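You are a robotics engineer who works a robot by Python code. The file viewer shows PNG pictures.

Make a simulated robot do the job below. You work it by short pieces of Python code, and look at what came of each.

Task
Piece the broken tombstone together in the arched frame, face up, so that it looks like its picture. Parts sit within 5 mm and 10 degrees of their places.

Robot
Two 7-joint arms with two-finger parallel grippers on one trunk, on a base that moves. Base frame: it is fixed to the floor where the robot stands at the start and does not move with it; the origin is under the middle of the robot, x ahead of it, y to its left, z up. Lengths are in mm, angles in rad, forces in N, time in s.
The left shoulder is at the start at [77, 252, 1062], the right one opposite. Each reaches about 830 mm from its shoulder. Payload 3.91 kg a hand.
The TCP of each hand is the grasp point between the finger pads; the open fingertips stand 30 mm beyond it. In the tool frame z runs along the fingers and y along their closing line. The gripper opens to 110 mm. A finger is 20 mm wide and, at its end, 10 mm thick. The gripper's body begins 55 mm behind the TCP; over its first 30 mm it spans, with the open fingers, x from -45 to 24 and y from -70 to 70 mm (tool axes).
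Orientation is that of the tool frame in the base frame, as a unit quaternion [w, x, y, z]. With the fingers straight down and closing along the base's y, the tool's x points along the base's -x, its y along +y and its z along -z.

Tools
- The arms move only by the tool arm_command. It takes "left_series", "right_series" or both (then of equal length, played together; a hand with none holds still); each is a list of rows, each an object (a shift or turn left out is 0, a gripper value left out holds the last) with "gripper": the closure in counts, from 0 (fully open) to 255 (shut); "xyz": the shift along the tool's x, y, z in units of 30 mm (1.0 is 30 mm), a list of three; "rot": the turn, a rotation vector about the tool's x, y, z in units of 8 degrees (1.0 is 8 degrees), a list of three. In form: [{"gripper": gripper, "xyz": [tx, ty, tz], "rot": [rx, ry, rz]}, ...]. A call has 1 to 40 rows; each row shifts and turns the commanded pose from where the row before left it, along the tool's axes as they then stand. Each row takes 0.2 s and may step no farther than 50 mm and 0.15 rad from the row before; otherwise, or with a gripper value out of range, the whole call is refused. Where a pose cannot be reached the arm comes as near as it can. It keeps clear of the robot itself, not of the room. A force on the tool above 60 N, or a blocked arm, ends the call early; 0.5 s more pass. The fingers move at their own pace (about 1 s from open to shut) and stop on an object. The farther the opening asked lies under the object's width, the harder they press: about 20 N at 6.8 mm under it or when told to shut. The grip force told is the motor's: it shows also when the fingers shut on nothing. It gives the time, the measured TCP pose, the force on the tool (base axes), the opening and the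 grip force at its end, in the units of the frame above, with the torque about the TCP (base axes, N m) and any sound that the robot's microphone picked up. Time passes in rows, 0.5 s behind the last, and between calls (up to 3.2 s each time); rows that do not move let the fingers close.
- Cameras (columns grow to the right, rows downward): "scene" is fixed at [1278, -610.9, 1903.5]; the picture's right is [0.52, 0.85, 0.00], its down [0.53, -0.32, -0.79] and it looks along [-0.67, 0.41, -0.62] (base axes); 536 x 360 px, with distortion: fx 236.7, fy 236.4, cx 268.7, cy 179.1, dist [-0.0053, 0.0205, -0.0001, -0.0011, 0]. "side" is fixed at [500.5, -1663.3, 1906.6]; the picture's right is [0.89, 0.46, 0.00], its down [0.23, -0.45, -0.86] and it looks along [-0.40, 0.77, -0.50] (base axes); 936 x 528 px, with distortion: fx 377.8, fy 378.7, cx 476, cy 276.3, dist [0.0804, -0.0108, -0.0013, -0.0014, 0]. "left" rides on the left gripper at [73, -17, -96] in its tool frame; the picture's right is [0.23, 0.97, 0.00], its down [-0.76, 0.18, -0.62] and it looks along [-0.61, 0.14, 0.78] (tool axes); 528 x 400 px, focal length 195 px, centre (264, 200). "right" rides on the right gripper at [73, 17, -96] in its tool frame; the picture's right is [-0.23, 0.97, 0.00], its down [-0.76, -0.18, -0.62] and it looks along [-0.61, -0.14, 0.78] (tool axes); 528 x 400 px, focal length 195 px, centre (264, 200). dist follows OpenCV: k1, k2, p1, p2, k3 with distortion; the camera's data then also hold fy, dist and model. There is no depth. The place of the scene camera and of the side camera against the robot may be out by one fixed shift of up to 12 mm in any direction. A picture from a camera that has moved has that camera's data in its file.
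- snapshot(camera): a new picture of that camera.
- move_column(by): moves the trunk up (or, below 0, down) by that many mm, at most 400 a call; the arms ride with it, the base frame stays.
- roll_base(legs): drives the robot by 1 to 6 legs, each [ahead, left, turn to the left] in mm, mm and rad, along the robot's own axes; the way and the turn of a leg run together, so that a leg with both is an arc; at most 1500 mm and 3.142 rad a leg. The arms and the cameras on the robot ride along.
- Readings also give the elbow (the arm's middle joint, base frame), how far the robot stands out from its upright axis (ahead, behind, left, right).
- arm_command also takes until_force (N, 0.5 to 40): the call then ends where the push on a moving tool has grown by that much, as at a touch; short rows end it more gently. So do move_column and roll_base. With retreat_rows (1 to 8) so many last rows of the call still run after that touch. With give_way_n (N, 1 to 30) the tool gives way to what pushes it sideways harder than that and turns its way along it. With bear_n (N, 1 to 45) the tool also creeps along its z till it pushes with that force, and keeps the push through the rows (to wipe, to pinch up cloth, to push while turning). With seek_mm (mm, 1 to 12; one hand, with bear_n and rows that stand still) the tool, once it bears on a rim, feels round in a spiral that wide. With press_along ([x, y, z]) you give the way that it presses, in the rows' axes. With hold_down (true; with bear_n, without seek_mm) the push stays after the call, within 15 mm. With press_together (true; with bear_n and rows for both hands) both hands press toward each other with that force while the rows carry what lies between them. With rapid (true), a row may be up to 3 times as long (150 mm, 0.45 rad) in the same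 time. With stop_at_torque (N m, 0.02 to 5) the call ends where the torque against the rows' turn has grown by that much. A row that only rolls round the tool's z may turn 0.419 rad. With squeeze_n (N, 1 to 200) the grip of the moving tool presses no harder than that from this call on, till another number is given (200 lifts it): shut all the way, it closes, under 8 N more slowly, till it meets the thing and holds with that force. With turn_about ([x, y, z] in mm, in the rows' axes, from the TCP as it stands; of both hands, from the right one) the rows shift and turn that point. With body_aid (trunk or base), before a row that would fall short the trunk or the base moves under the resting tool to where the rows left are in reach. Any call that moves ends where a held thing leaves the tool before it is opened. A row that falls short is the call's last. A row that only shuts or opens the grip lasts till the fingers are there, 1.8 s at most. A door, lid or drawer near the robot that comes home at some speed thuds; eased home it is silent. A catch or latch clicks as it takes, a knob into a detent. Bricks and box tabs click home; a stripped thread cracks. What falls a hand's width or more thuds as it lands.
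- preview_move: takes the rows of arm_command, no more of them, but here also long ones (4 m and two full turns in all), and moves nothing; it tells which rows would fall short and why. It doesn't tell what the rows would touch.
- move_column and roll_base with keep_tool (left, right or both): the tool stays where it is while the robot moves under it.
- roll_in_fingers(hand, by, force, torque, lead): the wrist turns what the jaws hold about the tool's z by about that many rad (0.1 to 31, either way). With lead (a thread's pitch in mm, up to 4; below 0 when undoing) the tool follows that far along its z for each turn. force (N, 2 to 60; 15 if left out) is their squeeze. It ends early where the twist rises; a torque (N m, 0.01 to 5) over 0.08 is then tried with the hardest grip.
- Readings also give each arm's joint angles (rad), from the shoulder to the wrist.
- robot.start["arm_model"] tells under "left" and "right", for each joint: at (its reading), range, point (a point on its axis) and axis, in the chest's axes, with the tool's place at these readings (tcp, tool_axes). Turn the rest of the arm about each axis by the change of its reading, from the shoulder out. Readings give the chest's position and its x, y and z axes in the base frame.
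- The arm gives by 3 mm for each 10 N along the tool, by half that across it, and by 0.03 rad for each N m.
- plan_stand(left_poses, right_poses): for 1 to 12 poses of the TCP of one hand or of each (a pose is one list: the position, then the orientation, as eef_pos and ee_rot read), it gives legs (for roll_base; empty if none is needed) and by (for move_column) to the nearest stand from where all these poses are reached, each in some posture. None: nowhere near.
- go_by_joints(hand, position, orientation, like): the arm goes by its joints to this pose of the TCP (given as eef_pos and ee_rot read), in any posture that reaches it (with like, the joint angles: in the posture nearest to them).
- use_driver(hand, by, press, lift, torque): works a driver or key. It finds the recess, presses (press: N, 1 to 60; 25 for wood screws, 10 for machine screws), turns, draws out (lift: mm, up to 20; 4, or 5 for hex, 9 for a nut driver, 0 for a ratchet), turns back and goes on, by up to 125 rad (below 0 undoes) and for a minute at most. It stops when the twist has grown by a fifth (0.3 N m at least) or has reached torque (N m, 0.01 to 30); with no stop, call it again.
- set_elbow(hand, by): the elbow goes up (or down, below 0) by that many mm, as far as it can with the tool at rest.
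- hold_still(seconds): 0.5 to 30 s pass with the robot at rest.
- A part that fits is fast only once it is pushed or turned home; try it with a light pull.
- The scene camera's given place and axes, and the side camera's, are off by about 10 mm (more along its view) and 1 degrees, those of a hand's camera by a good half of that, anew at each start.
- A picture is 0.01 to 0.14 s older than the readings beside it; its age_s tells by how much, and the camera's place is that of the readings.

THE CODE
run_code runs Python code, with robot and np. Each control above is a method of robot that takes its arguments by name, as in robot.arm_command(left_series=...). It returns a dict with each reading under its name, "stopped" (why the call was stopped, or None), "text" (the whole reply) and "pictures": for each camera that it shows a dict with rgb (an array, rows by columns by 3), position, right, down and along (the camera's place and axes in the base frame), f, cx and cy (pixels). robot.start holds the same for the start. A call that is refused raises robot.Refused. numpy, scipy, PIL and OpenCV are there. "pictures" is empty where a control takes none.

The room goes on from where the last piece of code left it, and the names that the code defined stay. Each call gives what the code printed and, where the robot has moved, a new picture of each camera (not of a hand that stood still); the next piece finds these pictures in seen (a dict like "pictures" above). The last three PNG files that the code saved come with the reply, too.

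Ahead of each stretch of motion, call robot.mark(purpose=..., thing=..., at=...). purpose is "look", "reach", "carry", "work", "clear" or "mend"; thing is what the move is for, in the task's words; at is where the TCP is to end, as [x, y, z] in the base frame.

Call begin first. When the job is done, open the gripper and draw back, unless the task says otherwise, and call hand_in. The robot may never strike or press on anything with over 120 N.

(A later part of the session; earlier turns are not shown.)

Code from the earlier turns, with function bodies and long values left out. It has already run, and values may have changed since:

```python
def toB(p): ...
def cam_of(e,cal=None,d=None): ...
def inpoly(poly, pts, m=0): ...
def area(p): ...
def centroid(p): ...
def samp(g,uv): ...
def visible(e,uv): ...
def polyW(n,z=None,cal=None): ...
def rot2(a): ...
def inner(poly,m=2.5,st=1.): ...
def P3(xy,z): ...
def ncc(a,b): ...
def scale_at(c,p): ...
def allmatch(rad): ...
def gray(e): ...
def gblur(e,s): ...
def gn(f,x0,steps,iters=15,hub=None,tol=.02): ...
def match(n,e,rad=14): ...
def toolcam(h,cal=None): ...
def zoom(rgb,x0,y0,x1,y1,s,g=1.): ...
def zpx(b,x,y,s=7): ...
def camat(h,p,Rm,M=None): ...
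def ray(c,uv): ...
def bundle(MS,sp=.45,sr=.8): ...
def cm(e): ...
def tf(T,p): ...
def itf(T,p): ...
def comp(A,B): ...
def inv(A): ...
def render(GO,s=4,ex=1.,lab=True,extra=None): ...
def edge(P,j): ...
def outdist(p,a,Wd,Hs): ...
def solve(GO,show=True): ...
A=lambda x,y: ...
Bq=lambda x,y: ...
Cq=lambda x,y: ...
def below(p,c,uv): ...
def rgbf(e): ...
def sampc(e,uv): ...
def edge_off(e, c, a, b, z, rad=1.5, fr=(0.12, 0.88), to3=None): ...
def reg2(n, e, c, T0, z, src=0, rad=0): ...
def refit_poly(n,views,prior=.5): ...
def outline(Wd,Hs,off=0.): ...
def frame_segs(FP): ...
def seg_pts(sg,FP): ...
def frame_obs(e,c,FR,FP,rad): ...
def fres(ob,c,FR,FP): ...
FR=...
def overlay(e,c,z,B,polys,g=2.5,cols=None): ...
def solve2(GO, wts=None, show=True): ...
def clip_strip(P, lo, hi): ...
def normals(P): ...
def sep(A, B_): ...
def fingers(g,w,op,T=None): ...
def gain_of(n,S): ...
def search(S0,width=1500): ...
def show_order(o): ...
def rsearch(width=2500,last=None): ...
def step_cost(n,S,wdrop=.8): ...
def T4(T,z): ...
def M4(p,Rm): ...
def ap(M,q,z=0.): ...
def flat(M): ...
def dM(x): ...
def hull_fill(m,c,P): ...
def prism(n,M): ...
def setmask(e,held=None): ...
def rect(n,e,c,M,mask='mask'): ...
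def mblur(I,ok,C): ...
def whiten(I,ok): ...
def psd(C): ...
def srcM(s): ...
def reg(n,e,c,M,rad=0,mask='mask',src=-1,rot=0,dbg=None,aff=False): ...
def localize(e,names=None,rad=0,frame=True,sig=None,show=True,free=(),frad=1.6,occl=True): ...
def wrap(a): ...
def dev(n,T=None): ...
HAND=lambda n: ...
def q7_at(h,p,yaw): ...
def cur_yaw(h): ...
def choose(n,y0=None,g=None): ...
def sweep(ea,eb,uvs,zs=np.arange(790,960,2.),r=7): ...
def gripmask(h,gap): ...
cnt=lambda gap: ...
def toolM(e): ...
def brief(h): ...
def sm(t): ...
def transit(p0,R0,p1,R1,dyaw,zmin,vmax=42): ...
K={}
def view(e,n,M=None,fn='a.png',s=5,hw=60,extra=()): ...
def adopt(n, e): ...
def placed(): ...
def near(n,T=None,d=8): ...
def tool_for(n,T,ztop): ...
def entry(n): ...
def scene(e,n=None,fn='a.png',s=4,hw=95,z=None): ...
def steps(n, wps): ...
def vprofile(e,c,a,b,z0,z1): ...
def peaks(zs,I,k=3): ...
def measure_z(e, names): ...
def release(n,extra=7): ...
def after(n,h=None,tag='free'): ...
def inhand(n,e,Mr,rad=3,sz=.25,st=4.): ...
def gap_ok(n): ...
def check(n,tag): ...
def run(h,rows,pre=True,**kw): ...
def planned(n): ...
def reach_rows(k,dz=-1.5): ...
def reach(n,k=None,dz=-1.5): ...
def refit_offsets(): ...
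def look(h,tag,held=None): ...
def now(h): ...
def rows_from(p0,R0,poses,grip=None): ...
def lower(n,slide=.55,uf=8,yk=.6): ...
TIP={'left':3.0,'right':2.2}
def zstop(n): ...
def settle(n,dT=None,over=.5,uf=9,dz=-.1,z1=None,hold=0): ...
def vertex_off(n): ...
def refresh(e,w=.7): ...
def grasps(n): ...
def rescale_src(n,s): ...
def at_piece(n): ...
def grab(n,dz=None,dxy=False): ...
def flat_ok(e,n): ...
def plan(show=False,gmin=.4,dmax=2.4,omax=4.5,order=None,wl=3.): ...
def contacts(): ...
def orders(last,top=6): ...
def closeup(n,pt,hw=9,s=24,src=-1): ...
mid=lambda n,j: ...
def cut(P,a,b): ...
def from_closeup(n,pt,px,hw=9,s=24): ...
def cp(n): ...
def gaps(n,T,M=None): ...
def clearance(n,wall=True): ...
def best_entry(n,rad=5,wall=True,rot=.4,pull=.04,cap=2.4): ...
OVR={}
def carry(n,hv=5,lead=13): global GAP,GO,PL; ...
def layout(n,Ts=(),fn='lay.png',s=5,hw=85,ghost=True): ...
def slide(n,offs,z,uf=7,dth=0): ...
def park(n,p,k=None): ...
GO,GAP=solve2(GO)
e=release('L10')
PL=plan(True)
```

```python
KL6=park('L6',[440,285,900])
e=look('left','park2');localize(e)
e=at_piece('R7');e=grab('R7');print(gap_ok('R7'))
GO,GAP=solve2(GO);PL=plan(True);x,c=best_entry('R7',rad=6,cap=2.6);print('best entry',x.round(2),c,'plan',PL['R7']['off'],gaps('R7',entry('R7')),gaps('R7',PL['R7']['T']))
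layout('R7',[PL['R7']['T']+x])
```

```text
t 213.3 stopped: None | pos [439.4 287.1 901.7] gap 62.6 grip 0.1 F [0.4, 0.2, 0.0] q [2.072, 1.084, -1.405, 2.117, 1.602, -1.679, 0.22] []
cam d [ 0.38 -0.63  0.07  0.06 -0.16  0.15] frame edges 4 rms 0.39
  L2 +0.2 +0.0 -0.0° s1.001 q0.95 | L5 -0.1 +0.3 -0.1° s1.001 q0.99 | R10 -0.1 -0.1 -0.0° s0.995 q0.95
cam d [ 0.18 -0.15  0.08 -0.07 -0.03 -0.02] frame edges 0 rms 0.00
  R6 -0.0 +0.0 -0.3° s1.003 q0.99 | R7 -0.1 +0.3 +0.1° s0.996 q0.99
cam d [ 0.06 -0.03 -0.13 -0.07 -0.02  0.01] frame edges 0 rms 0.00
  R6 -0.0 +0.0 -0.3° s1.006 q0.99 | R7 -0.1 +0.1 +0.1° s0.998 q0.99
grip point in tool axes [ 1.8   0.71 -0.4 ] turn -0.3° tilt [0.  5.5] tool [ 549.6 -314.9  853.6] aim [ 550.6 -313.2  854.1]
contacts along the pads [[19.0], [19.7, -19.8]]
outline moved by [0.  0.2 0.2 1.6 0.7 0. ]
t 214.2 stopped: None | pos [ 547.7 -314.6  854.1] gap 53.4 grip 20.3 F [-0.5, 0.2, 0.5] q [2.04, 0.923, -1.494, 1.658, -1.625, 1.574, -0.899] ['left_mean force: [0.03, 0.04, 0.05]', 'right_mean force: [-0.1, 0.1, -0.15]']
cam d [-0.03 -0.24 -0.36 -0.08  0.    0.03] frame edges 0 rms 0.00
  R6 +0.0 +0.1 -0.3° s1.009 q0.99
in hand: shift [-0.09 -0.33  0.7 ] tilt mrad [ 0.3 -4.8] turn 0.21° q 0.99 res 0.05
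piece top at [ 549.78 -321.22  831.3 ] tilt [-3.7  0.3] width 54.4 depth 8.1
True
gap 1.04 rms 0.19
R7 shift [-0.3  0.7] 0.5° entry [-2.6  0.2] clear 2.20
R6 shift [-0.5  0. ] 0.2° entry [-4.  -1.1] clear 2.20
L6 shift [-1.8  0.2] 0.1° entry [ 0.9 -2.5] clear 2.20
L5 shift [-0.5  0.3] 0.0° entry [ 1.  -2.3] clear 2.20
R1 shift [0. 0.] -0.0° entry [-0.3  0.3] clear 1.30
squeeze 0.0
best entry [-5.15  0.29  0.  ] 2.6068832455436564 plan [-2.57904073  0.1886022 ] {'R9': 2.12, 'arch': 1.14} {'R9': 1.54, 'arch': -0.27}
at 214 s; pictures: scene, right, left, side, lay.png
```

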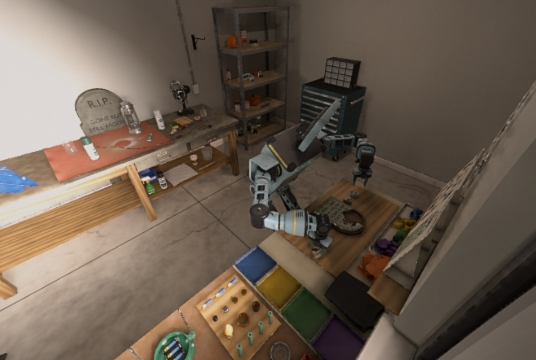

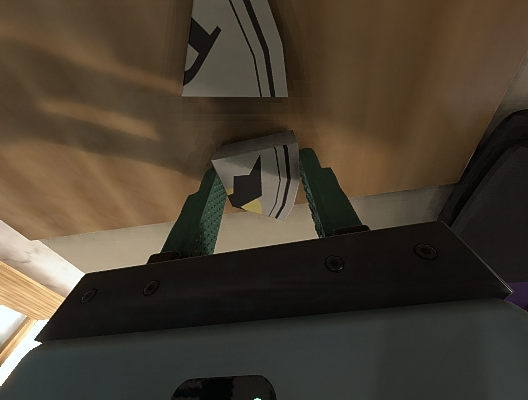

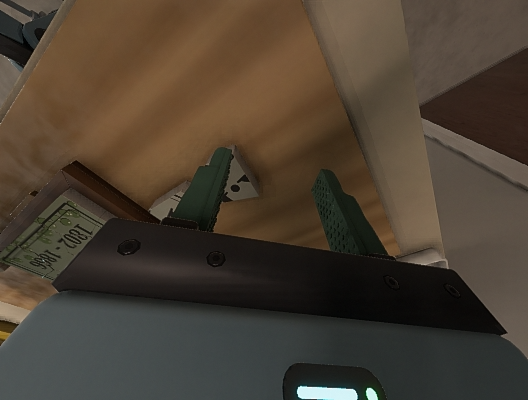

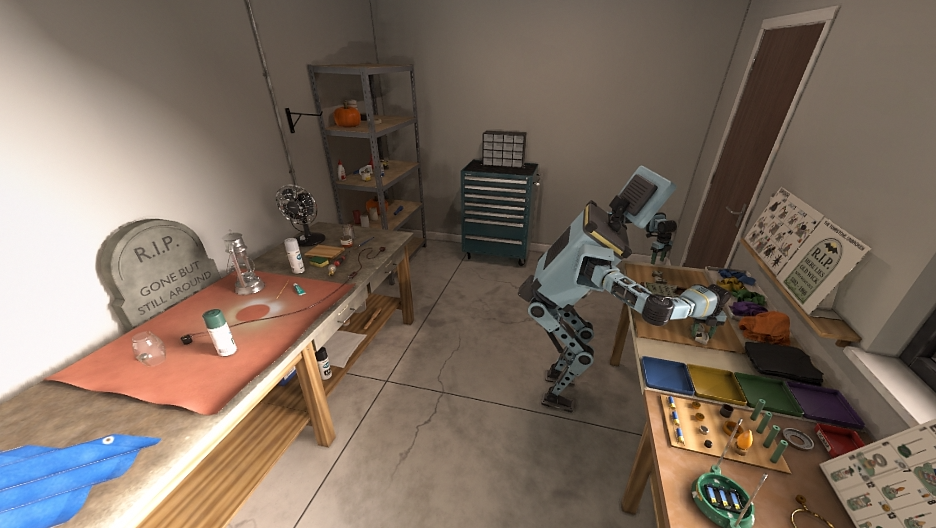

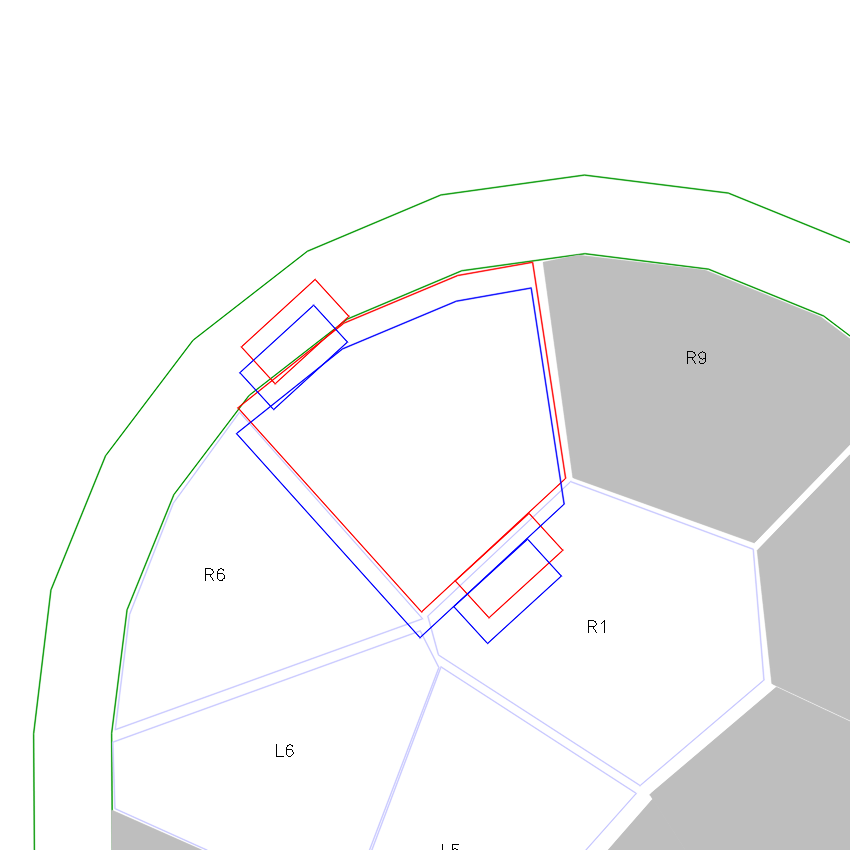

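```python
Tn=comp(FR,GO['R7']+[.05,.1,np.radians(.15)]);print(gaps('R7',Tn),gaps('R7',Tn+[-4.6,.9,0]))
OVR['R7']={'T':Tn,'off':[-4.6,.9]}
e=carry('R7',hv=5.5);scene(e,'R7');print(gaps('R7',entry('R7')),gaps('R7',PL['R7']['T']))
```

```text
{'R9': 0.95, 'arch': -0.09} {'R9': 2.51, 'arch': 1.97}
t 217.6 stopped: None | pos [590.5  33.3 889.2] gap 53.4 grip 20.1 F [-0.1, 0.5, -1.5] q [2.145, -0.024, -1.499, 1.005, -1.602, 1.641, -1.279] []
in hand: shift [0.   0.05 0.04] tilt mrad [-1.5 -4.6] turn 0.03° q 0.98 res 0.03
cam d [0.25 0.17 0.68 0.15 0.21 0.41] frame edges 8 rms 0.35
  L1 +0.1 +0.2 -0.4° s1.002 q0.98 | L3 -0.0 +0.0 -0.1° s1.002 q0.97 | L4 -0.0 -0.1 -0.0° s1.001 q0.98 | L7 -0.0 +0.0 -0.1° s0.999 q0.99 | L9 -0.0 -0.0 +0.1° s1.001 q0.99 | L10 +0.0 +0.0 +0.1° s1.002 q0.99 | R4 +0.0 +0.1 -0.0° s0.998 q0.99 | R5 +0.1 +0.0 -0.1° s1.000 q0.99 | R9 +0.0 -0.3 -0.1° s0.993 q0.98
piece: off goal [-2.92  1.97] 0.28° entry [-4.6  0.9] clear 2.2 bottom over floor 28.33 tilt [-7.1  2.6] gaps {'R9': 3.26, 'arch': 0.2}
{'R9': 2.51, 'arch': 1.97} {'R9': 0.95, 'arch': -0.09}
at 218 s; pictures: scene, right, side, a.png
```

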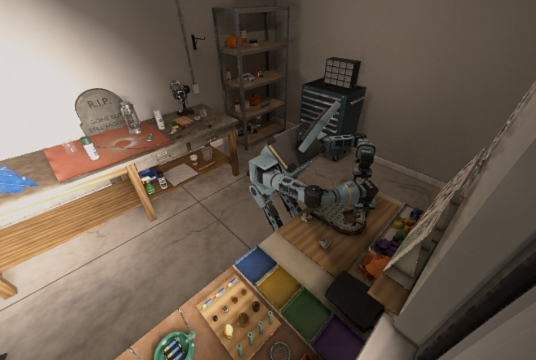

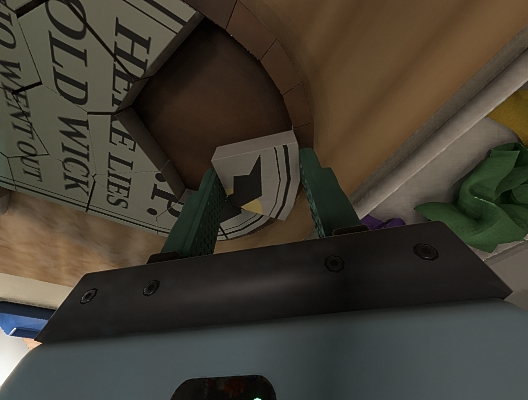

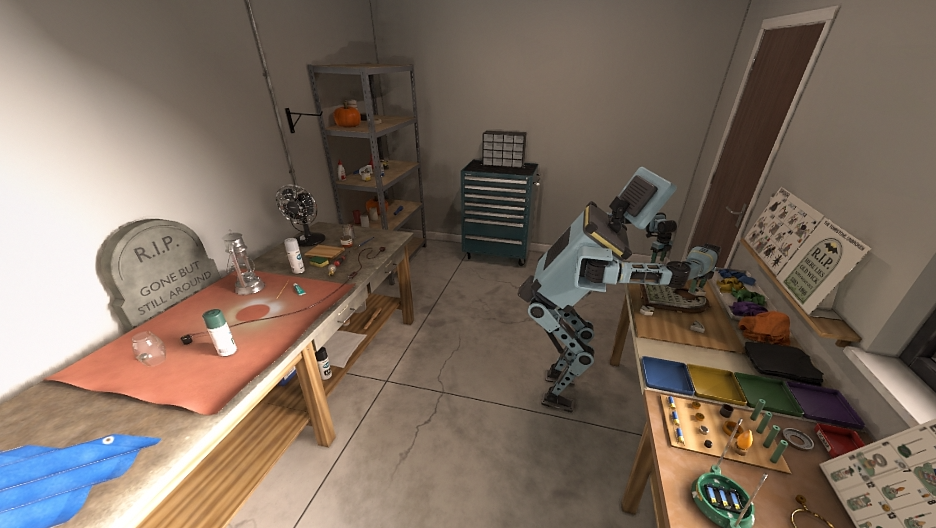

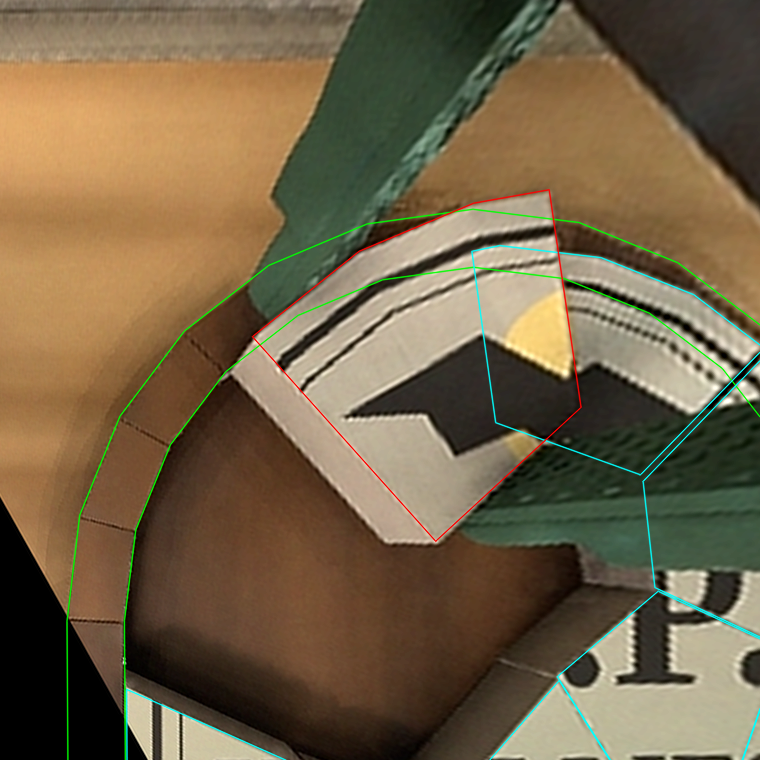

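```python
e=lower('R7',slide=.7);scene(e,'R7',s=6,hw=65)
```

```text
t 219.3 stopped: None | pos [591.3  31.  863.4] gap 53.4 grip 20.1 F [0.3, -0.6, -0.2] q [2.101, -0.012, -1.515, 1.016, -1.62, 1.602, -1.283] []
aimed at [-1.38  0.27] 2.6
in hand: shift [0.01 0.08 0.08] tilt mrad [-1.5 -5. ] turn 0.02° q 0.99 res 0.02
cam d [ 0.56  0.27  0.45  0.46 -0.    0.4 ] frame edges 6 rms 0.40
  L3 -0.1 -0.0 -0.1° s1.003 q0.97 | L4 -0.1 -0.1 -0.0° s1.000 q0.98 | L7 -0.0 -0.0 -0.1° s1.000 q0.99 | L9 -0.0 +0.0 +0.1° s1.002 q0.99 | L10 +0.1 +0.1 -0.2° s1.005 q0.99 | R4 +0.1 +0.2 -0.1° s0.998 q0.99 | R5 +0.1 +0.1 -0.2° s1.004 q0.99 | R9 +0.3 -0.0 +0.2° s1.006 q0.97
piece: off goal [-2.97 -0.97] 0.20° entry [-4.6  0.9] clear 2.2 bottom over floor 1.69 tilt [-0.6 -4.7] gaps {'R9': 0.38, 'arch': 2.55}
at 219 s; pictures: scene, right, side, a.png
```

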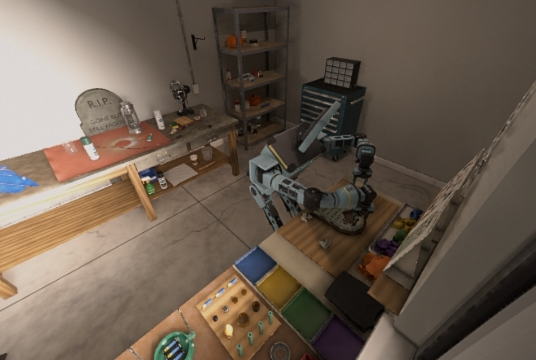

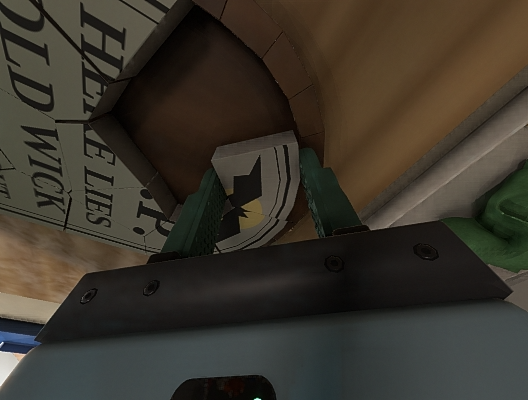

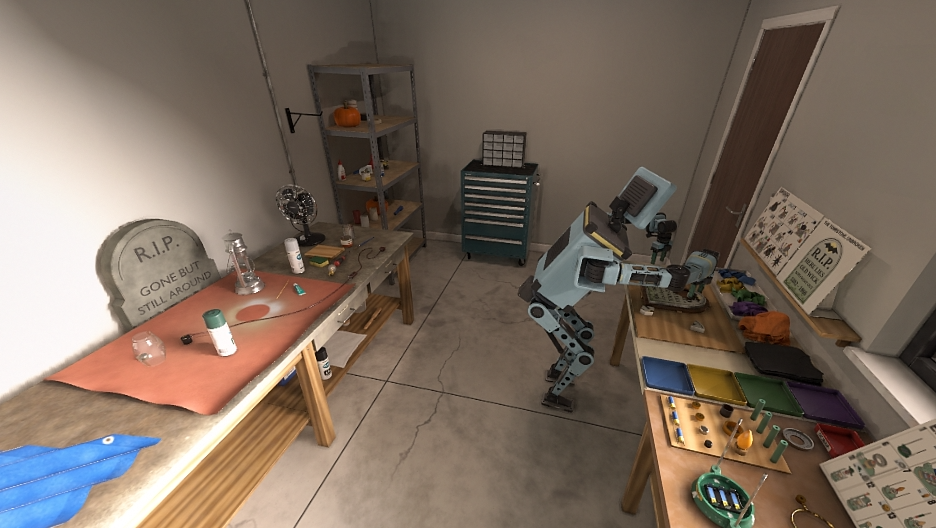

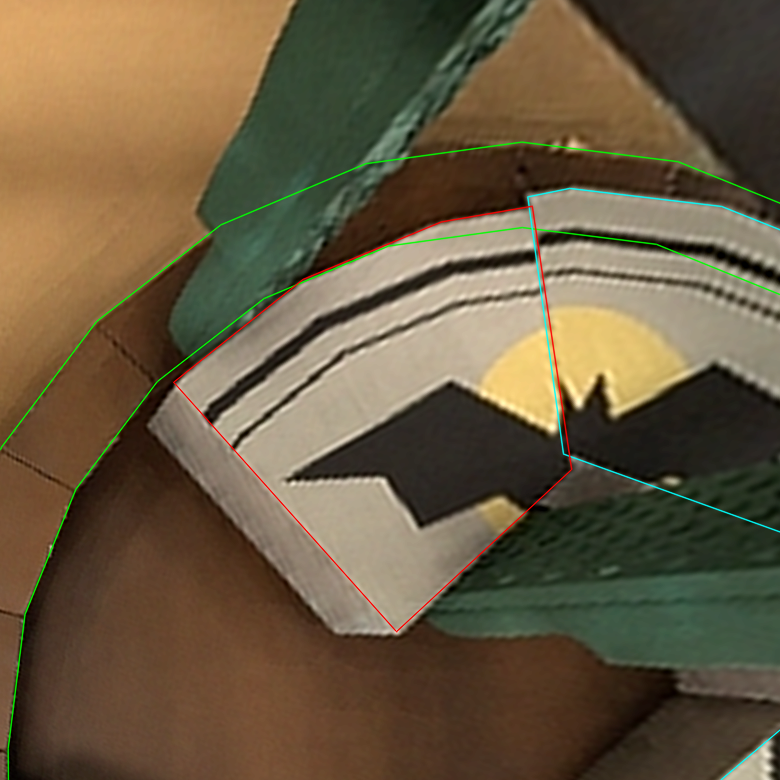

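```python
e=settle('R7',dT=[3.0,.8,np.radians(-.1)],over=.5,z1=-1.3);scene(e,'R7',s=6,hw=65)
```

```text
t 220.1 stopped: None | pos [595.7  31.8 863.5] gap 53.4 grip 19.9 F [-2.5, -2.0, 1.0] q [2.103, -0.03, -1.517, 0.977, -1.62, 1.604, -1.299] []
asked [3.48 0.93] -0.10° -1.3 torque [-0.06, 0.06, -0.1]
in hand: shift [-0.01  0.05  0.03] tilt mrad [-3.1 -5.2] turn 0.01° q 0.98 res 0.03
cam d [ 1.43 -0.52  0.31  0.33 -0.19  0.62] frame edges 7 rms 0.39
  L3 -0.1 -0.0 -0.1° s1.002 q0.97 | L4 -0.1 -0.1 -0.1° s1.001 q0.98 | L7 -0.0 -0.0 -0.1° s1.001 q0.99 | L9 -0.0 -0.0 +0.0° s1.002 q0.99 | L10 +0.1 +0.1 -0.2° s1.006 q0.99 | R4 +0.1 +0.2 -0.1° s0.999 q0.99 | R5 +0.1 +0.1 -0.2° s1.004 q0.99 | R9 +0.2 -0.0 -0.1° s0.999 q0.98
piece: off goal [0.27 0.2 ] 0.03° entry [-4.6  0.9] clear 2.2 bottom over floor 1.61 tilt [ 0.1 -0.7] gaps {'R9': 1.1, 'arch': -0.4}
at 220 s; pictures: scene, side, a.png
```

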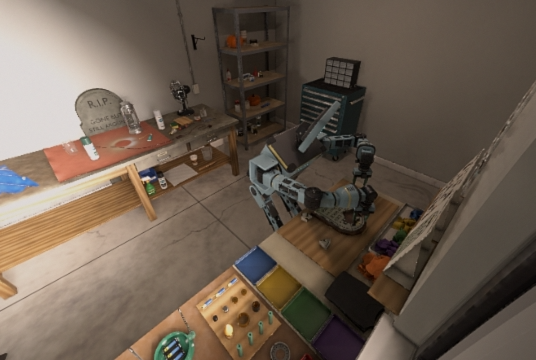

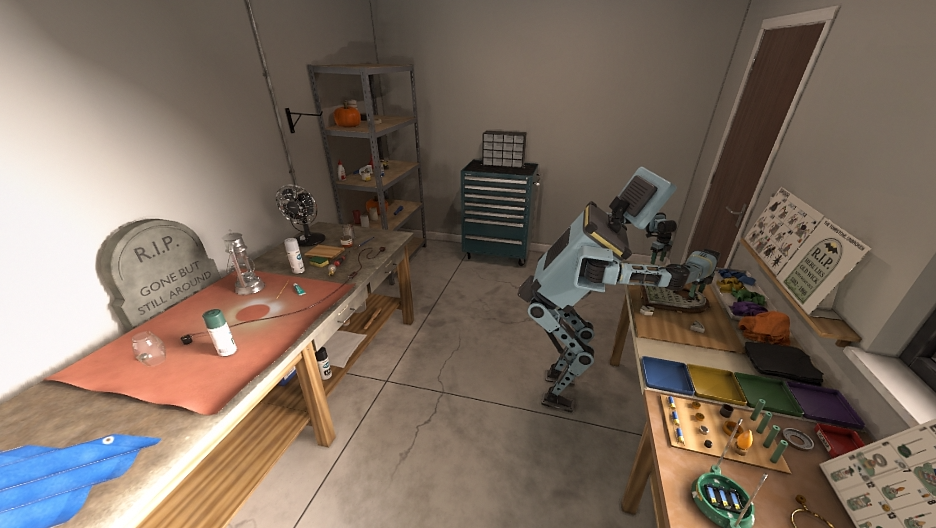

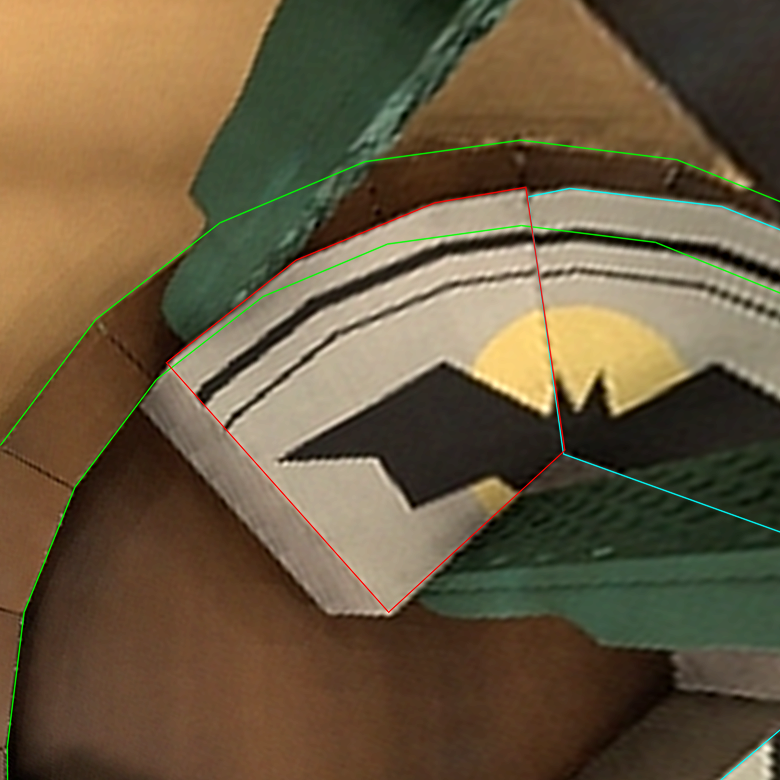

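```python
e=release('R7');print(flat_ok(e,'R7'));refresh(e);scene(e,'R7',s=5,hw=80);PL=plan(True)
k=choose('R6');print({a:b for a,b in k.items() if a!='g'},k['g'],cur_yaw('right'))
```

```text
t 221.8 stopped: None | pos [595.6  32.4 889.4] gap 60.5 grip 0.1 F [1.1, 0.5, -0.8] q [2.145, -0.04, -1.496, 0.96, -1.597, 1.644, -1.306] []
cam d [ 0.01 -0.32  0.34  0.24 -0.34  0.04] frame edges 11 rms 0.32
  L3 +0.0 -0.1 -0.1° s1.003 q0.97 | L4 +0.0 -0.2 +0.0° s1.002 q0.98 | L7 +0.1 -0.0 -0.1° s1.002 q0.99 | L9 +0.0 -0.0 +0.1° s1.003 q0.99 | L10 +0.1 +0.1 -0.0° s1.004 q0.99 | R4 +0.0 +0.2 -0.0° s1.000 q0.99 | R5 +0.1 +0.0 -0.1° s1.002 q0.99 | R7 -0.1 +0.2 -0.4° s1.003 q0.99 | R9 +0.4 -0.0 -0.0° s1.003 q0.98
R7 from its place [0.21 0.53] -0.23° gaps {'R9': 1.52, 'arch': -0.66} height {'R7': (839.1, array([ -8., -13.])), 'R9': (839.4, array([2., 6.]))}
True
R6 shift [0. 0.] 0.0° entry [-3.8 -1.2] clear 2.20
L6 shift [-1.7  0.2] 0.0° entry [ 1.1 -2. ] clear 2.20
L5 shift [-0.6  0. ] 0.0° entry [ 1.1 -2. ] clear 2.20
R1 shift [-0.2  0.3] 0.0° entry [0. 0.] clear 1.30
squeeze 0.0
{'n': 'R6', 'h': 'right', 'drop': True, 'p': array([ 545.87800726, -233.89273025,  854.05276722]), 'yaw': np.float64(-0.17506865220468404), 'dl': np.float64(0.8974334374592203), 'q7': (np.float64(-2.04), np.float64(-2.71)), 'ok': True, 'pb': array([558.26477152,  66.01735792])} {'j': 0, 's': np.float64(-6.0), 'typ': 'A', 'pen': 0.0, 'w': np.float64(60.72395171385091), 'g': array([-4.39721969,  9.58798071, -0.17506865]), 'pick': set(), 'fr': np.False_, 'block': {'R7', 'L6', 'L10'}} -0.8362560370205089
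at 222 s; pictures: scene, right, side, a.png
```

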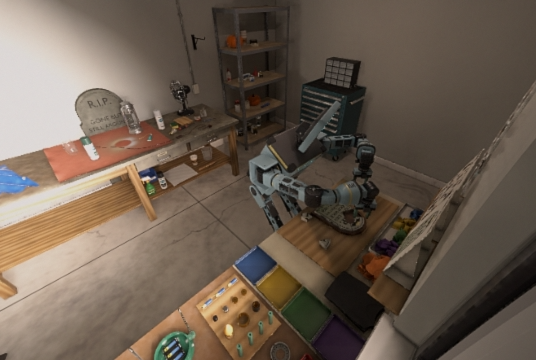

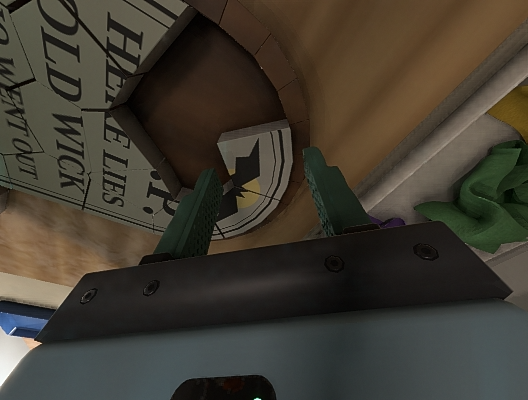

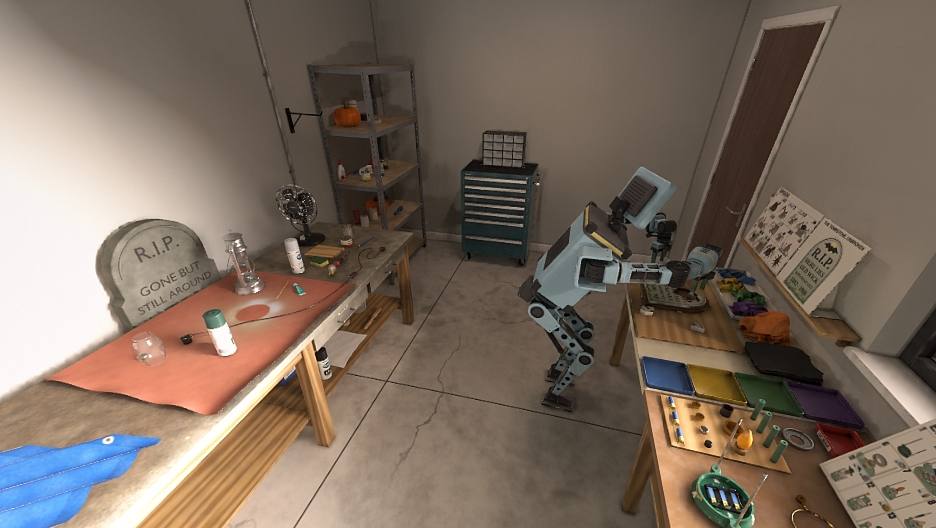

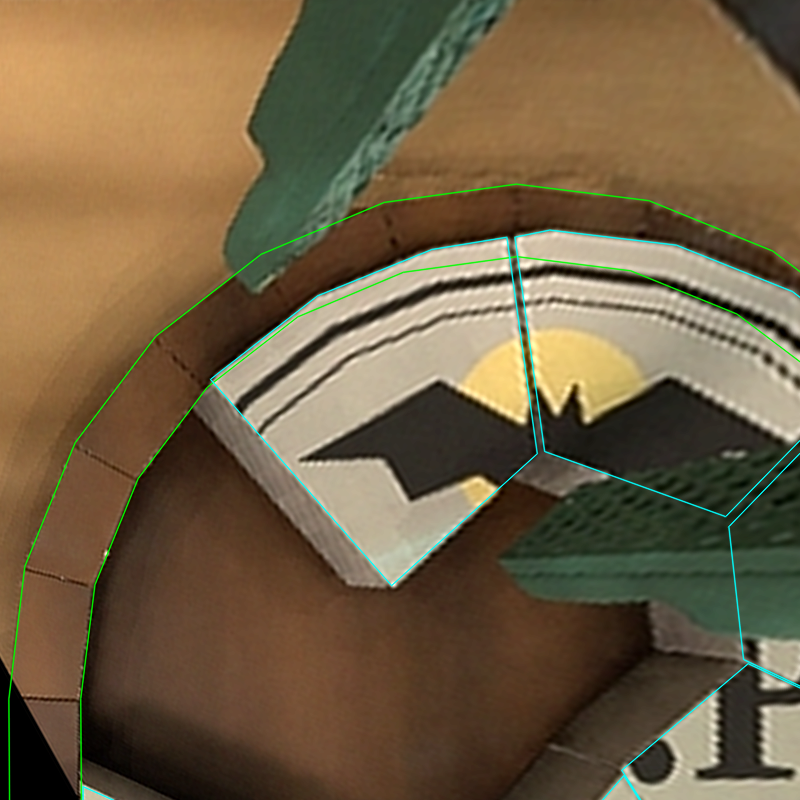

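```python
print([ (j['range']) for j in robot.start['arm_model']['right']['joints']] if 'joints' in robot.start['arm_model']['right'] else robot.start['arm_model']['right'].keys())
e=reach('R6',k,dz=.6);view(e,'R6')
```

```text
dict_keys(['at', 'range', 'point', 'axis', 'slides', 'tcp', 'tool_axes'])
R6 yaw -0.18 -> 0.72 A 0 -6.0 drop
t 224.8 stopped: None | pos [ 543.4 -235.3  855.3] gap 74.2 grip 0.0 F [-0.8, 0.3, -0.2] q [2.047, 0.775, -1.494, 1.705, -1.634, 1.592, -2.039] []
cam d [ 0.3  -0.26 -0.09  0.07 -0.08 -0.18] frame edges 5 rms 0.21
  R6 -0.2 -0.3 -0.2° s1.005 q0.99
cam d [ 0.2   0.13  0.22  0.19 -0.08 -0.13] frame edges 5 rms 0.22
  R6 -0.1 -0.2 -0.2° s1.003 q0.99
grip point in tool axes [-1.63  2.08  0.38] turn 0.1° tilt [ 5.  -0.5] tool [ 543.7 -235.8  854.4] aim [ 545.9 -233.9  854.1]
contacts along the pads [[-3.1], [21.1, -34.1]]
at 225 s; pictures: scene, right, side, a.png
```

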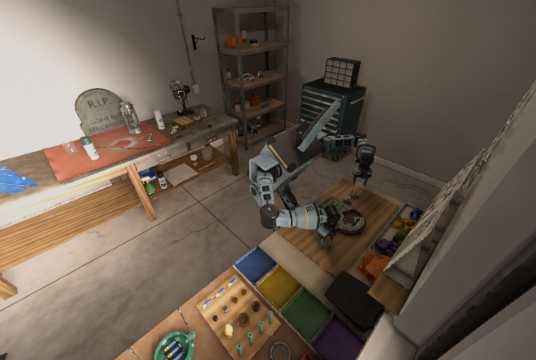

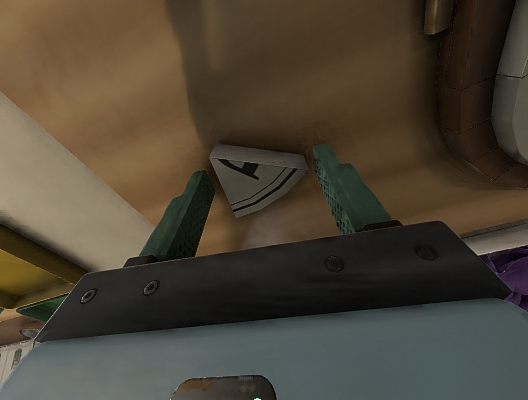

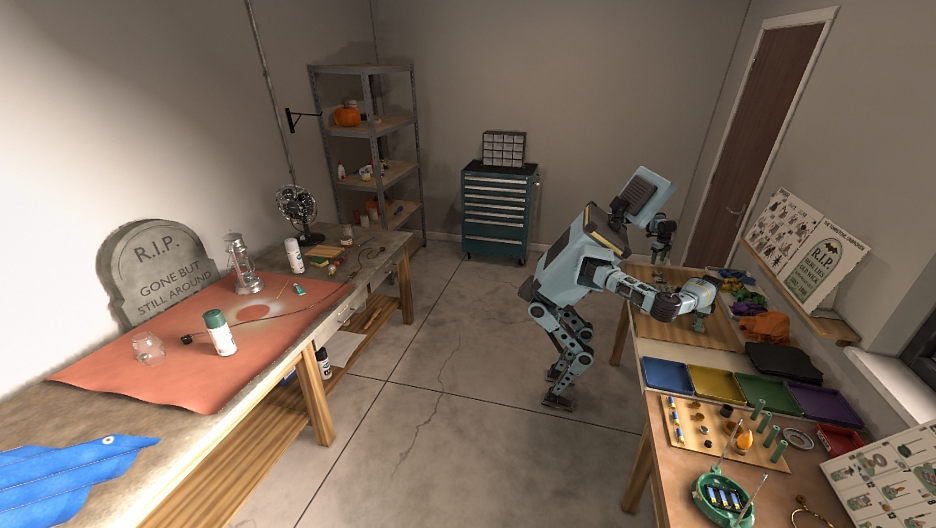

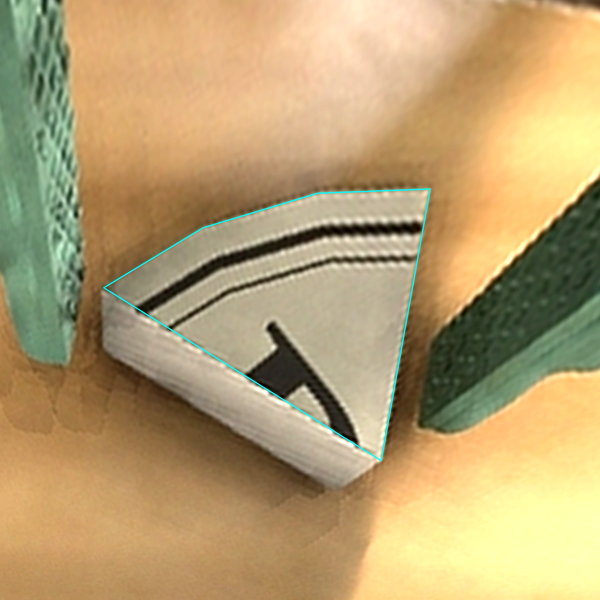

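```python
print(np.round(robot.start['arm_model']['right']['range'],2))
e=grab('R6');print(gap_ok('R6'))
GO,GAP=solve2(GO);PL=plan(True);x,c=best_entry('R6',rad=6,cap=2.6);print('best entry',x.round(2),c,'plan',PL['R6']['off'],gaps('R6',entry('R6')),gaps('R6',PL['R6']['T']))
layout('R6',[PL['R6']['T']+x])
```

```text
[[-1.15  2.97]
 [-0.4   2.57]
 [-2.57  2.57]
 [ 0.03  2.51]
 [-2.86  2.86]
 [-2.01  2.01]
 [-3.    3.  ]]
outline moved by [0.2 0.1 0.2 0.  0.4]
t 225.8 stopped: None | pos [ 544.1 -234.8  855.9] gap 60.0 grip 19.6 F [0.5, 0.4, -0.1] q [2.049, 0.775, -1.492, 1.705, -1.634, 1.593, -2.037] ['left_mean force: [0.09, -0.2, -0.23]', 'right_mean force: [-0.14, -0.26, 0.24]']
cam d [0. 0. 0. 0. 0. 0.] frame edges 0 rms 0.00
  
in hand: shift [-0.78 -1.97 -0.84] tilt mrad [3.1 2.8] turn 0.36° q 1.00 res 0.03
piece top at [ 550.51 -244.44  830.72] tilt [ 1.5 -3.9] width 60.7 depth 5.8
True
gap 1.03 rms 0.19
R6 shift [0. 0.] 0.0° entry [-3.9 -1.2] clear 2.20
L6 shift [-1.8  0.2] 0.2° entry [ 1.  -2.1] clear 2.20
L5 shift [-0.6  0.1] 0.0° entry [ 1.1 -2.1] clear 2.20
R1 shift [-0.2  0.3] 0.0° entry [0. 0.] clear 1.30
squeeze 0.0
best entry [-5.34 -1.99 -0.  ] 2.599732443918697 plan [-3.84552217 -1.22315075] {'R7': 2.19, 'arch': 2.2, 'wallL': 1.85} {'R7': 0.56, 'arch': 0.34, 'wallL': 0.65}
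at 226 s; pictures: scene, right, side, lay.png
```

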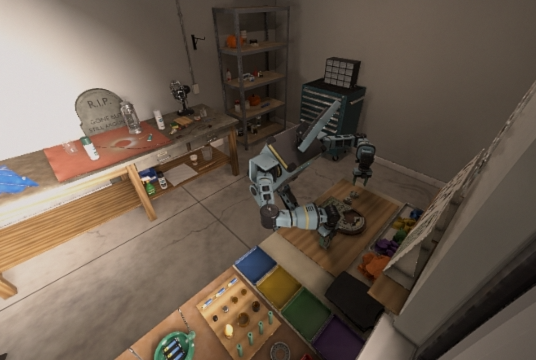

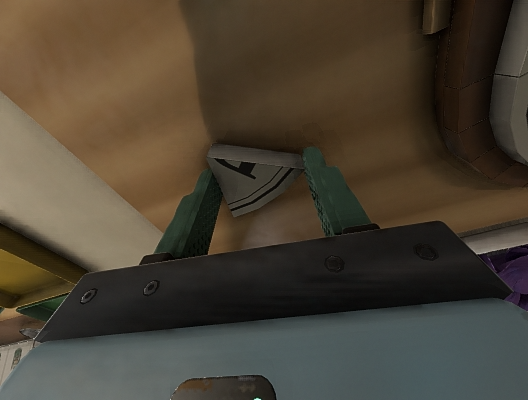

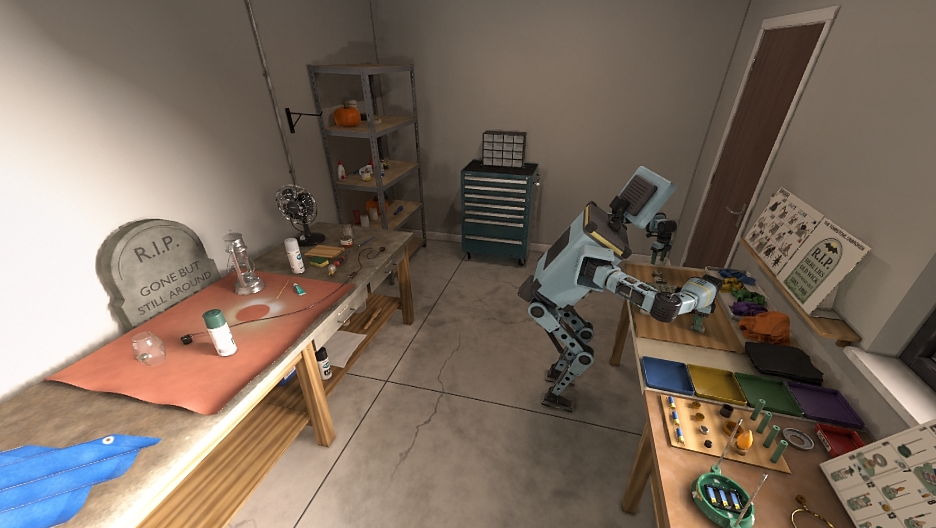

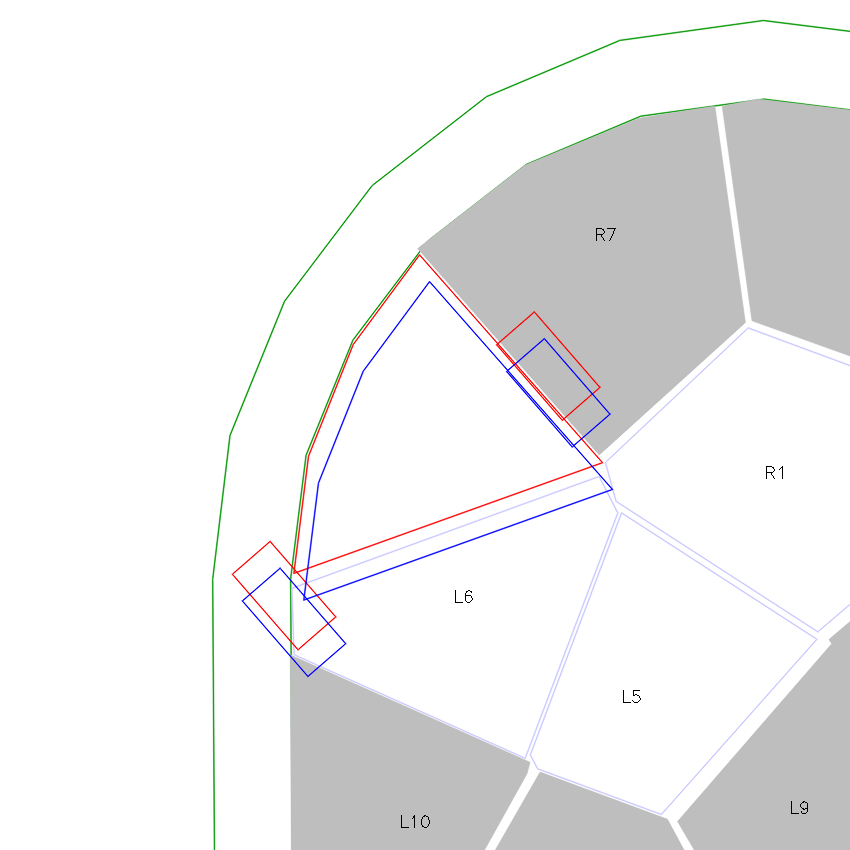

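```python
OVR['R6']={'off':[-5.3,-2.0]}
e=carry('R6',hv=5.5);scene(e,'R6');print(gaps('R6',entry('R6')),gaps('R6',PL['R6']['T']))
```

```text
t 229.2 stopped: None | pos [551.9  63.4 892.2] gap 60.0 grip 20.0 F [0.3, 0.7, -1.0] q [2.124, -0.035, -1.491, 1.15, -1.618, 1.634, -2.67] []
in hand: shift [ 0.29 -0.12 -0.45] tilt mrad [2.4 0.7] turn 0.06° q 0.99 res 0.04
cam d [ 1.42  0.07  0.68 -0.04 -0.02  1.16] frame edges 5 rms 0.18
  L5 +0.2 +0.0 -0.1° s1.001 q1.00 | L6 +0.2 -0.0 +0.1° s1.002 q0.99 | L7 -0.1 +0.1 -0.2° s1.003 q1.00 | L9 -0.1 +0.0 +0.0° s1.001 q0.99 | L10 -0.1 -0.0 +0.1° s1.002 q0.99 | R3 +0.1 -0.2 -0.1° s1.003 q1.00 | R4 -0.1 -0.0 -0.1° s0.999 q0.99 | R9 -0.1 -0.0 +0.0° s1.005 q0.96
piece: off goal [-3.76 -1.64] -0.09° entry [-5.3 -2. ] clear 2.2 bottom over floor 27.16 tilt [ 2.6 -0.1] gaps {'R7': 1.85, 'arch': 2.54, 'wallL': 2.21}
{'R7': 2.57, 'arch': 3.15, 'wallL': 2.62} {'R7': 0.56, 'arch': 0.34, 'wallL': 0.65}
at 229 s; pictures: scene, right, side, a.png
```

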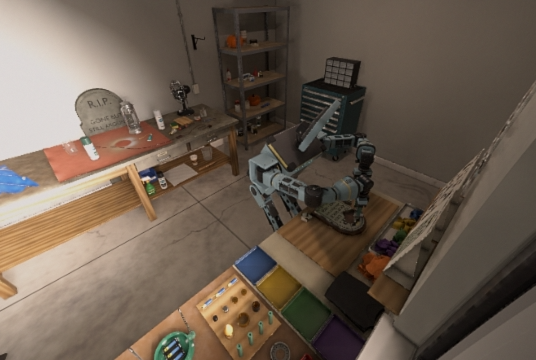

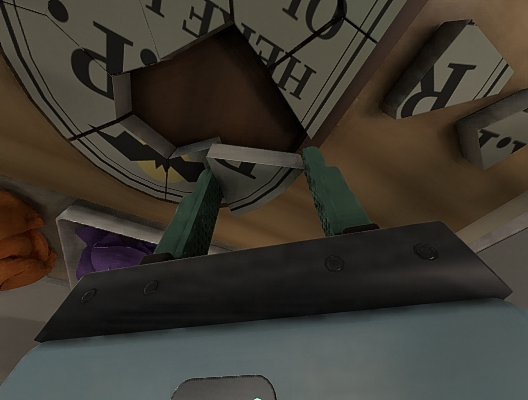

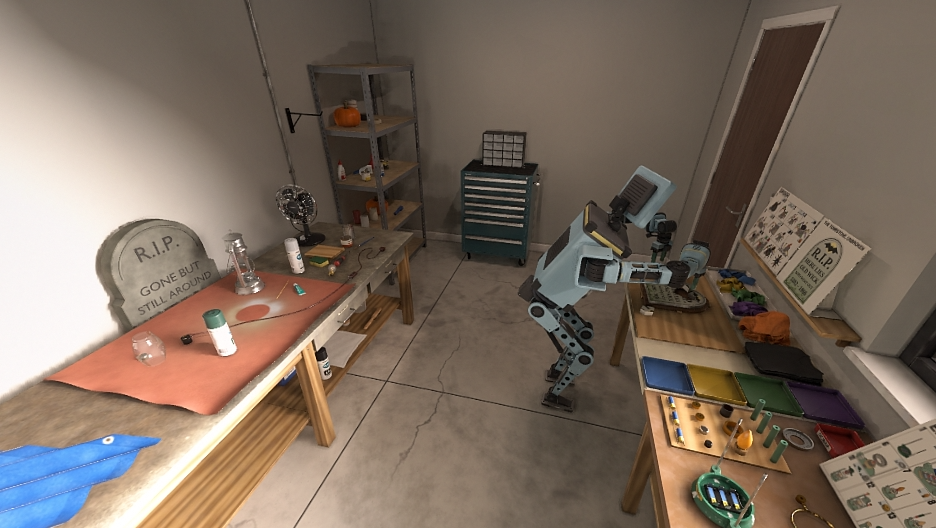

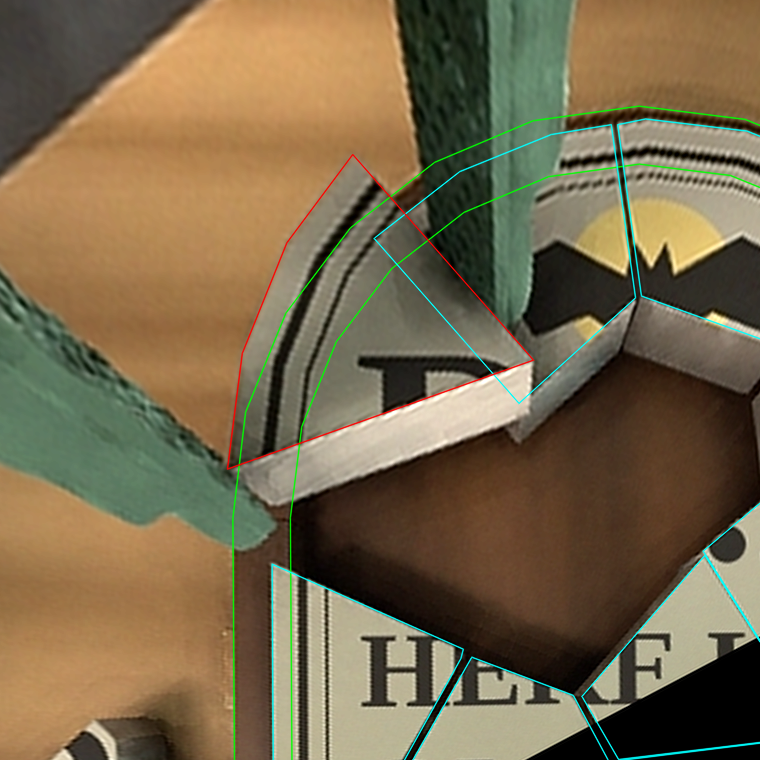

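```python
TIP['right']=3.1
PL['R6']['off']=np.array([-4.4,-1.6])
e=lower('R6',slide=.8);scene(e,'R6',s=6,hw=65)
```

```text
t 230.8 stopped: None | pos [552.7  63.8 874. ] gap 60.0 grip 19.4 F [-0.1, 0.0, -0.2] q [2.096, -0.037, -1.506, 1.143, -1.637, 1.609, -2.676] []
aimed at [-0.88 -0.32] 9.4
in hand: shift [ 0.28 -0.1  -0.44] tilt mrad [2.6 0.5] turn 0.10° q 0.99 res 0.04
cam d [-0.41  0.45 -0.24 -0.    0.01  0.26] frame edges 3 rms 0.07
  L6 +0.2 +0.1 +0.1° s1.004 q0.99 | L7 -0.1 +0.1 -0.2° s1.001 q1.00 | L10 -0.0 -0.1 +0.2° s1.003 q0.99 | R3 +0.1 -0.1 -0.1° s1.000 q1.00 | R9 -0.2 +0.0 -0.0° s1.003 q0.96
piece: off goal [-2.37 -1.7 ] -0.02° entry [-4.4 -1.6] clear 2.2 bottom over floor 9.19 tilt [ 3.8 -1.5] gaps {'R7': 0.87, 'arch': 2.47, 'wallL': 2.32}
at 231 s; pictures: scene, right, side, a.png
```

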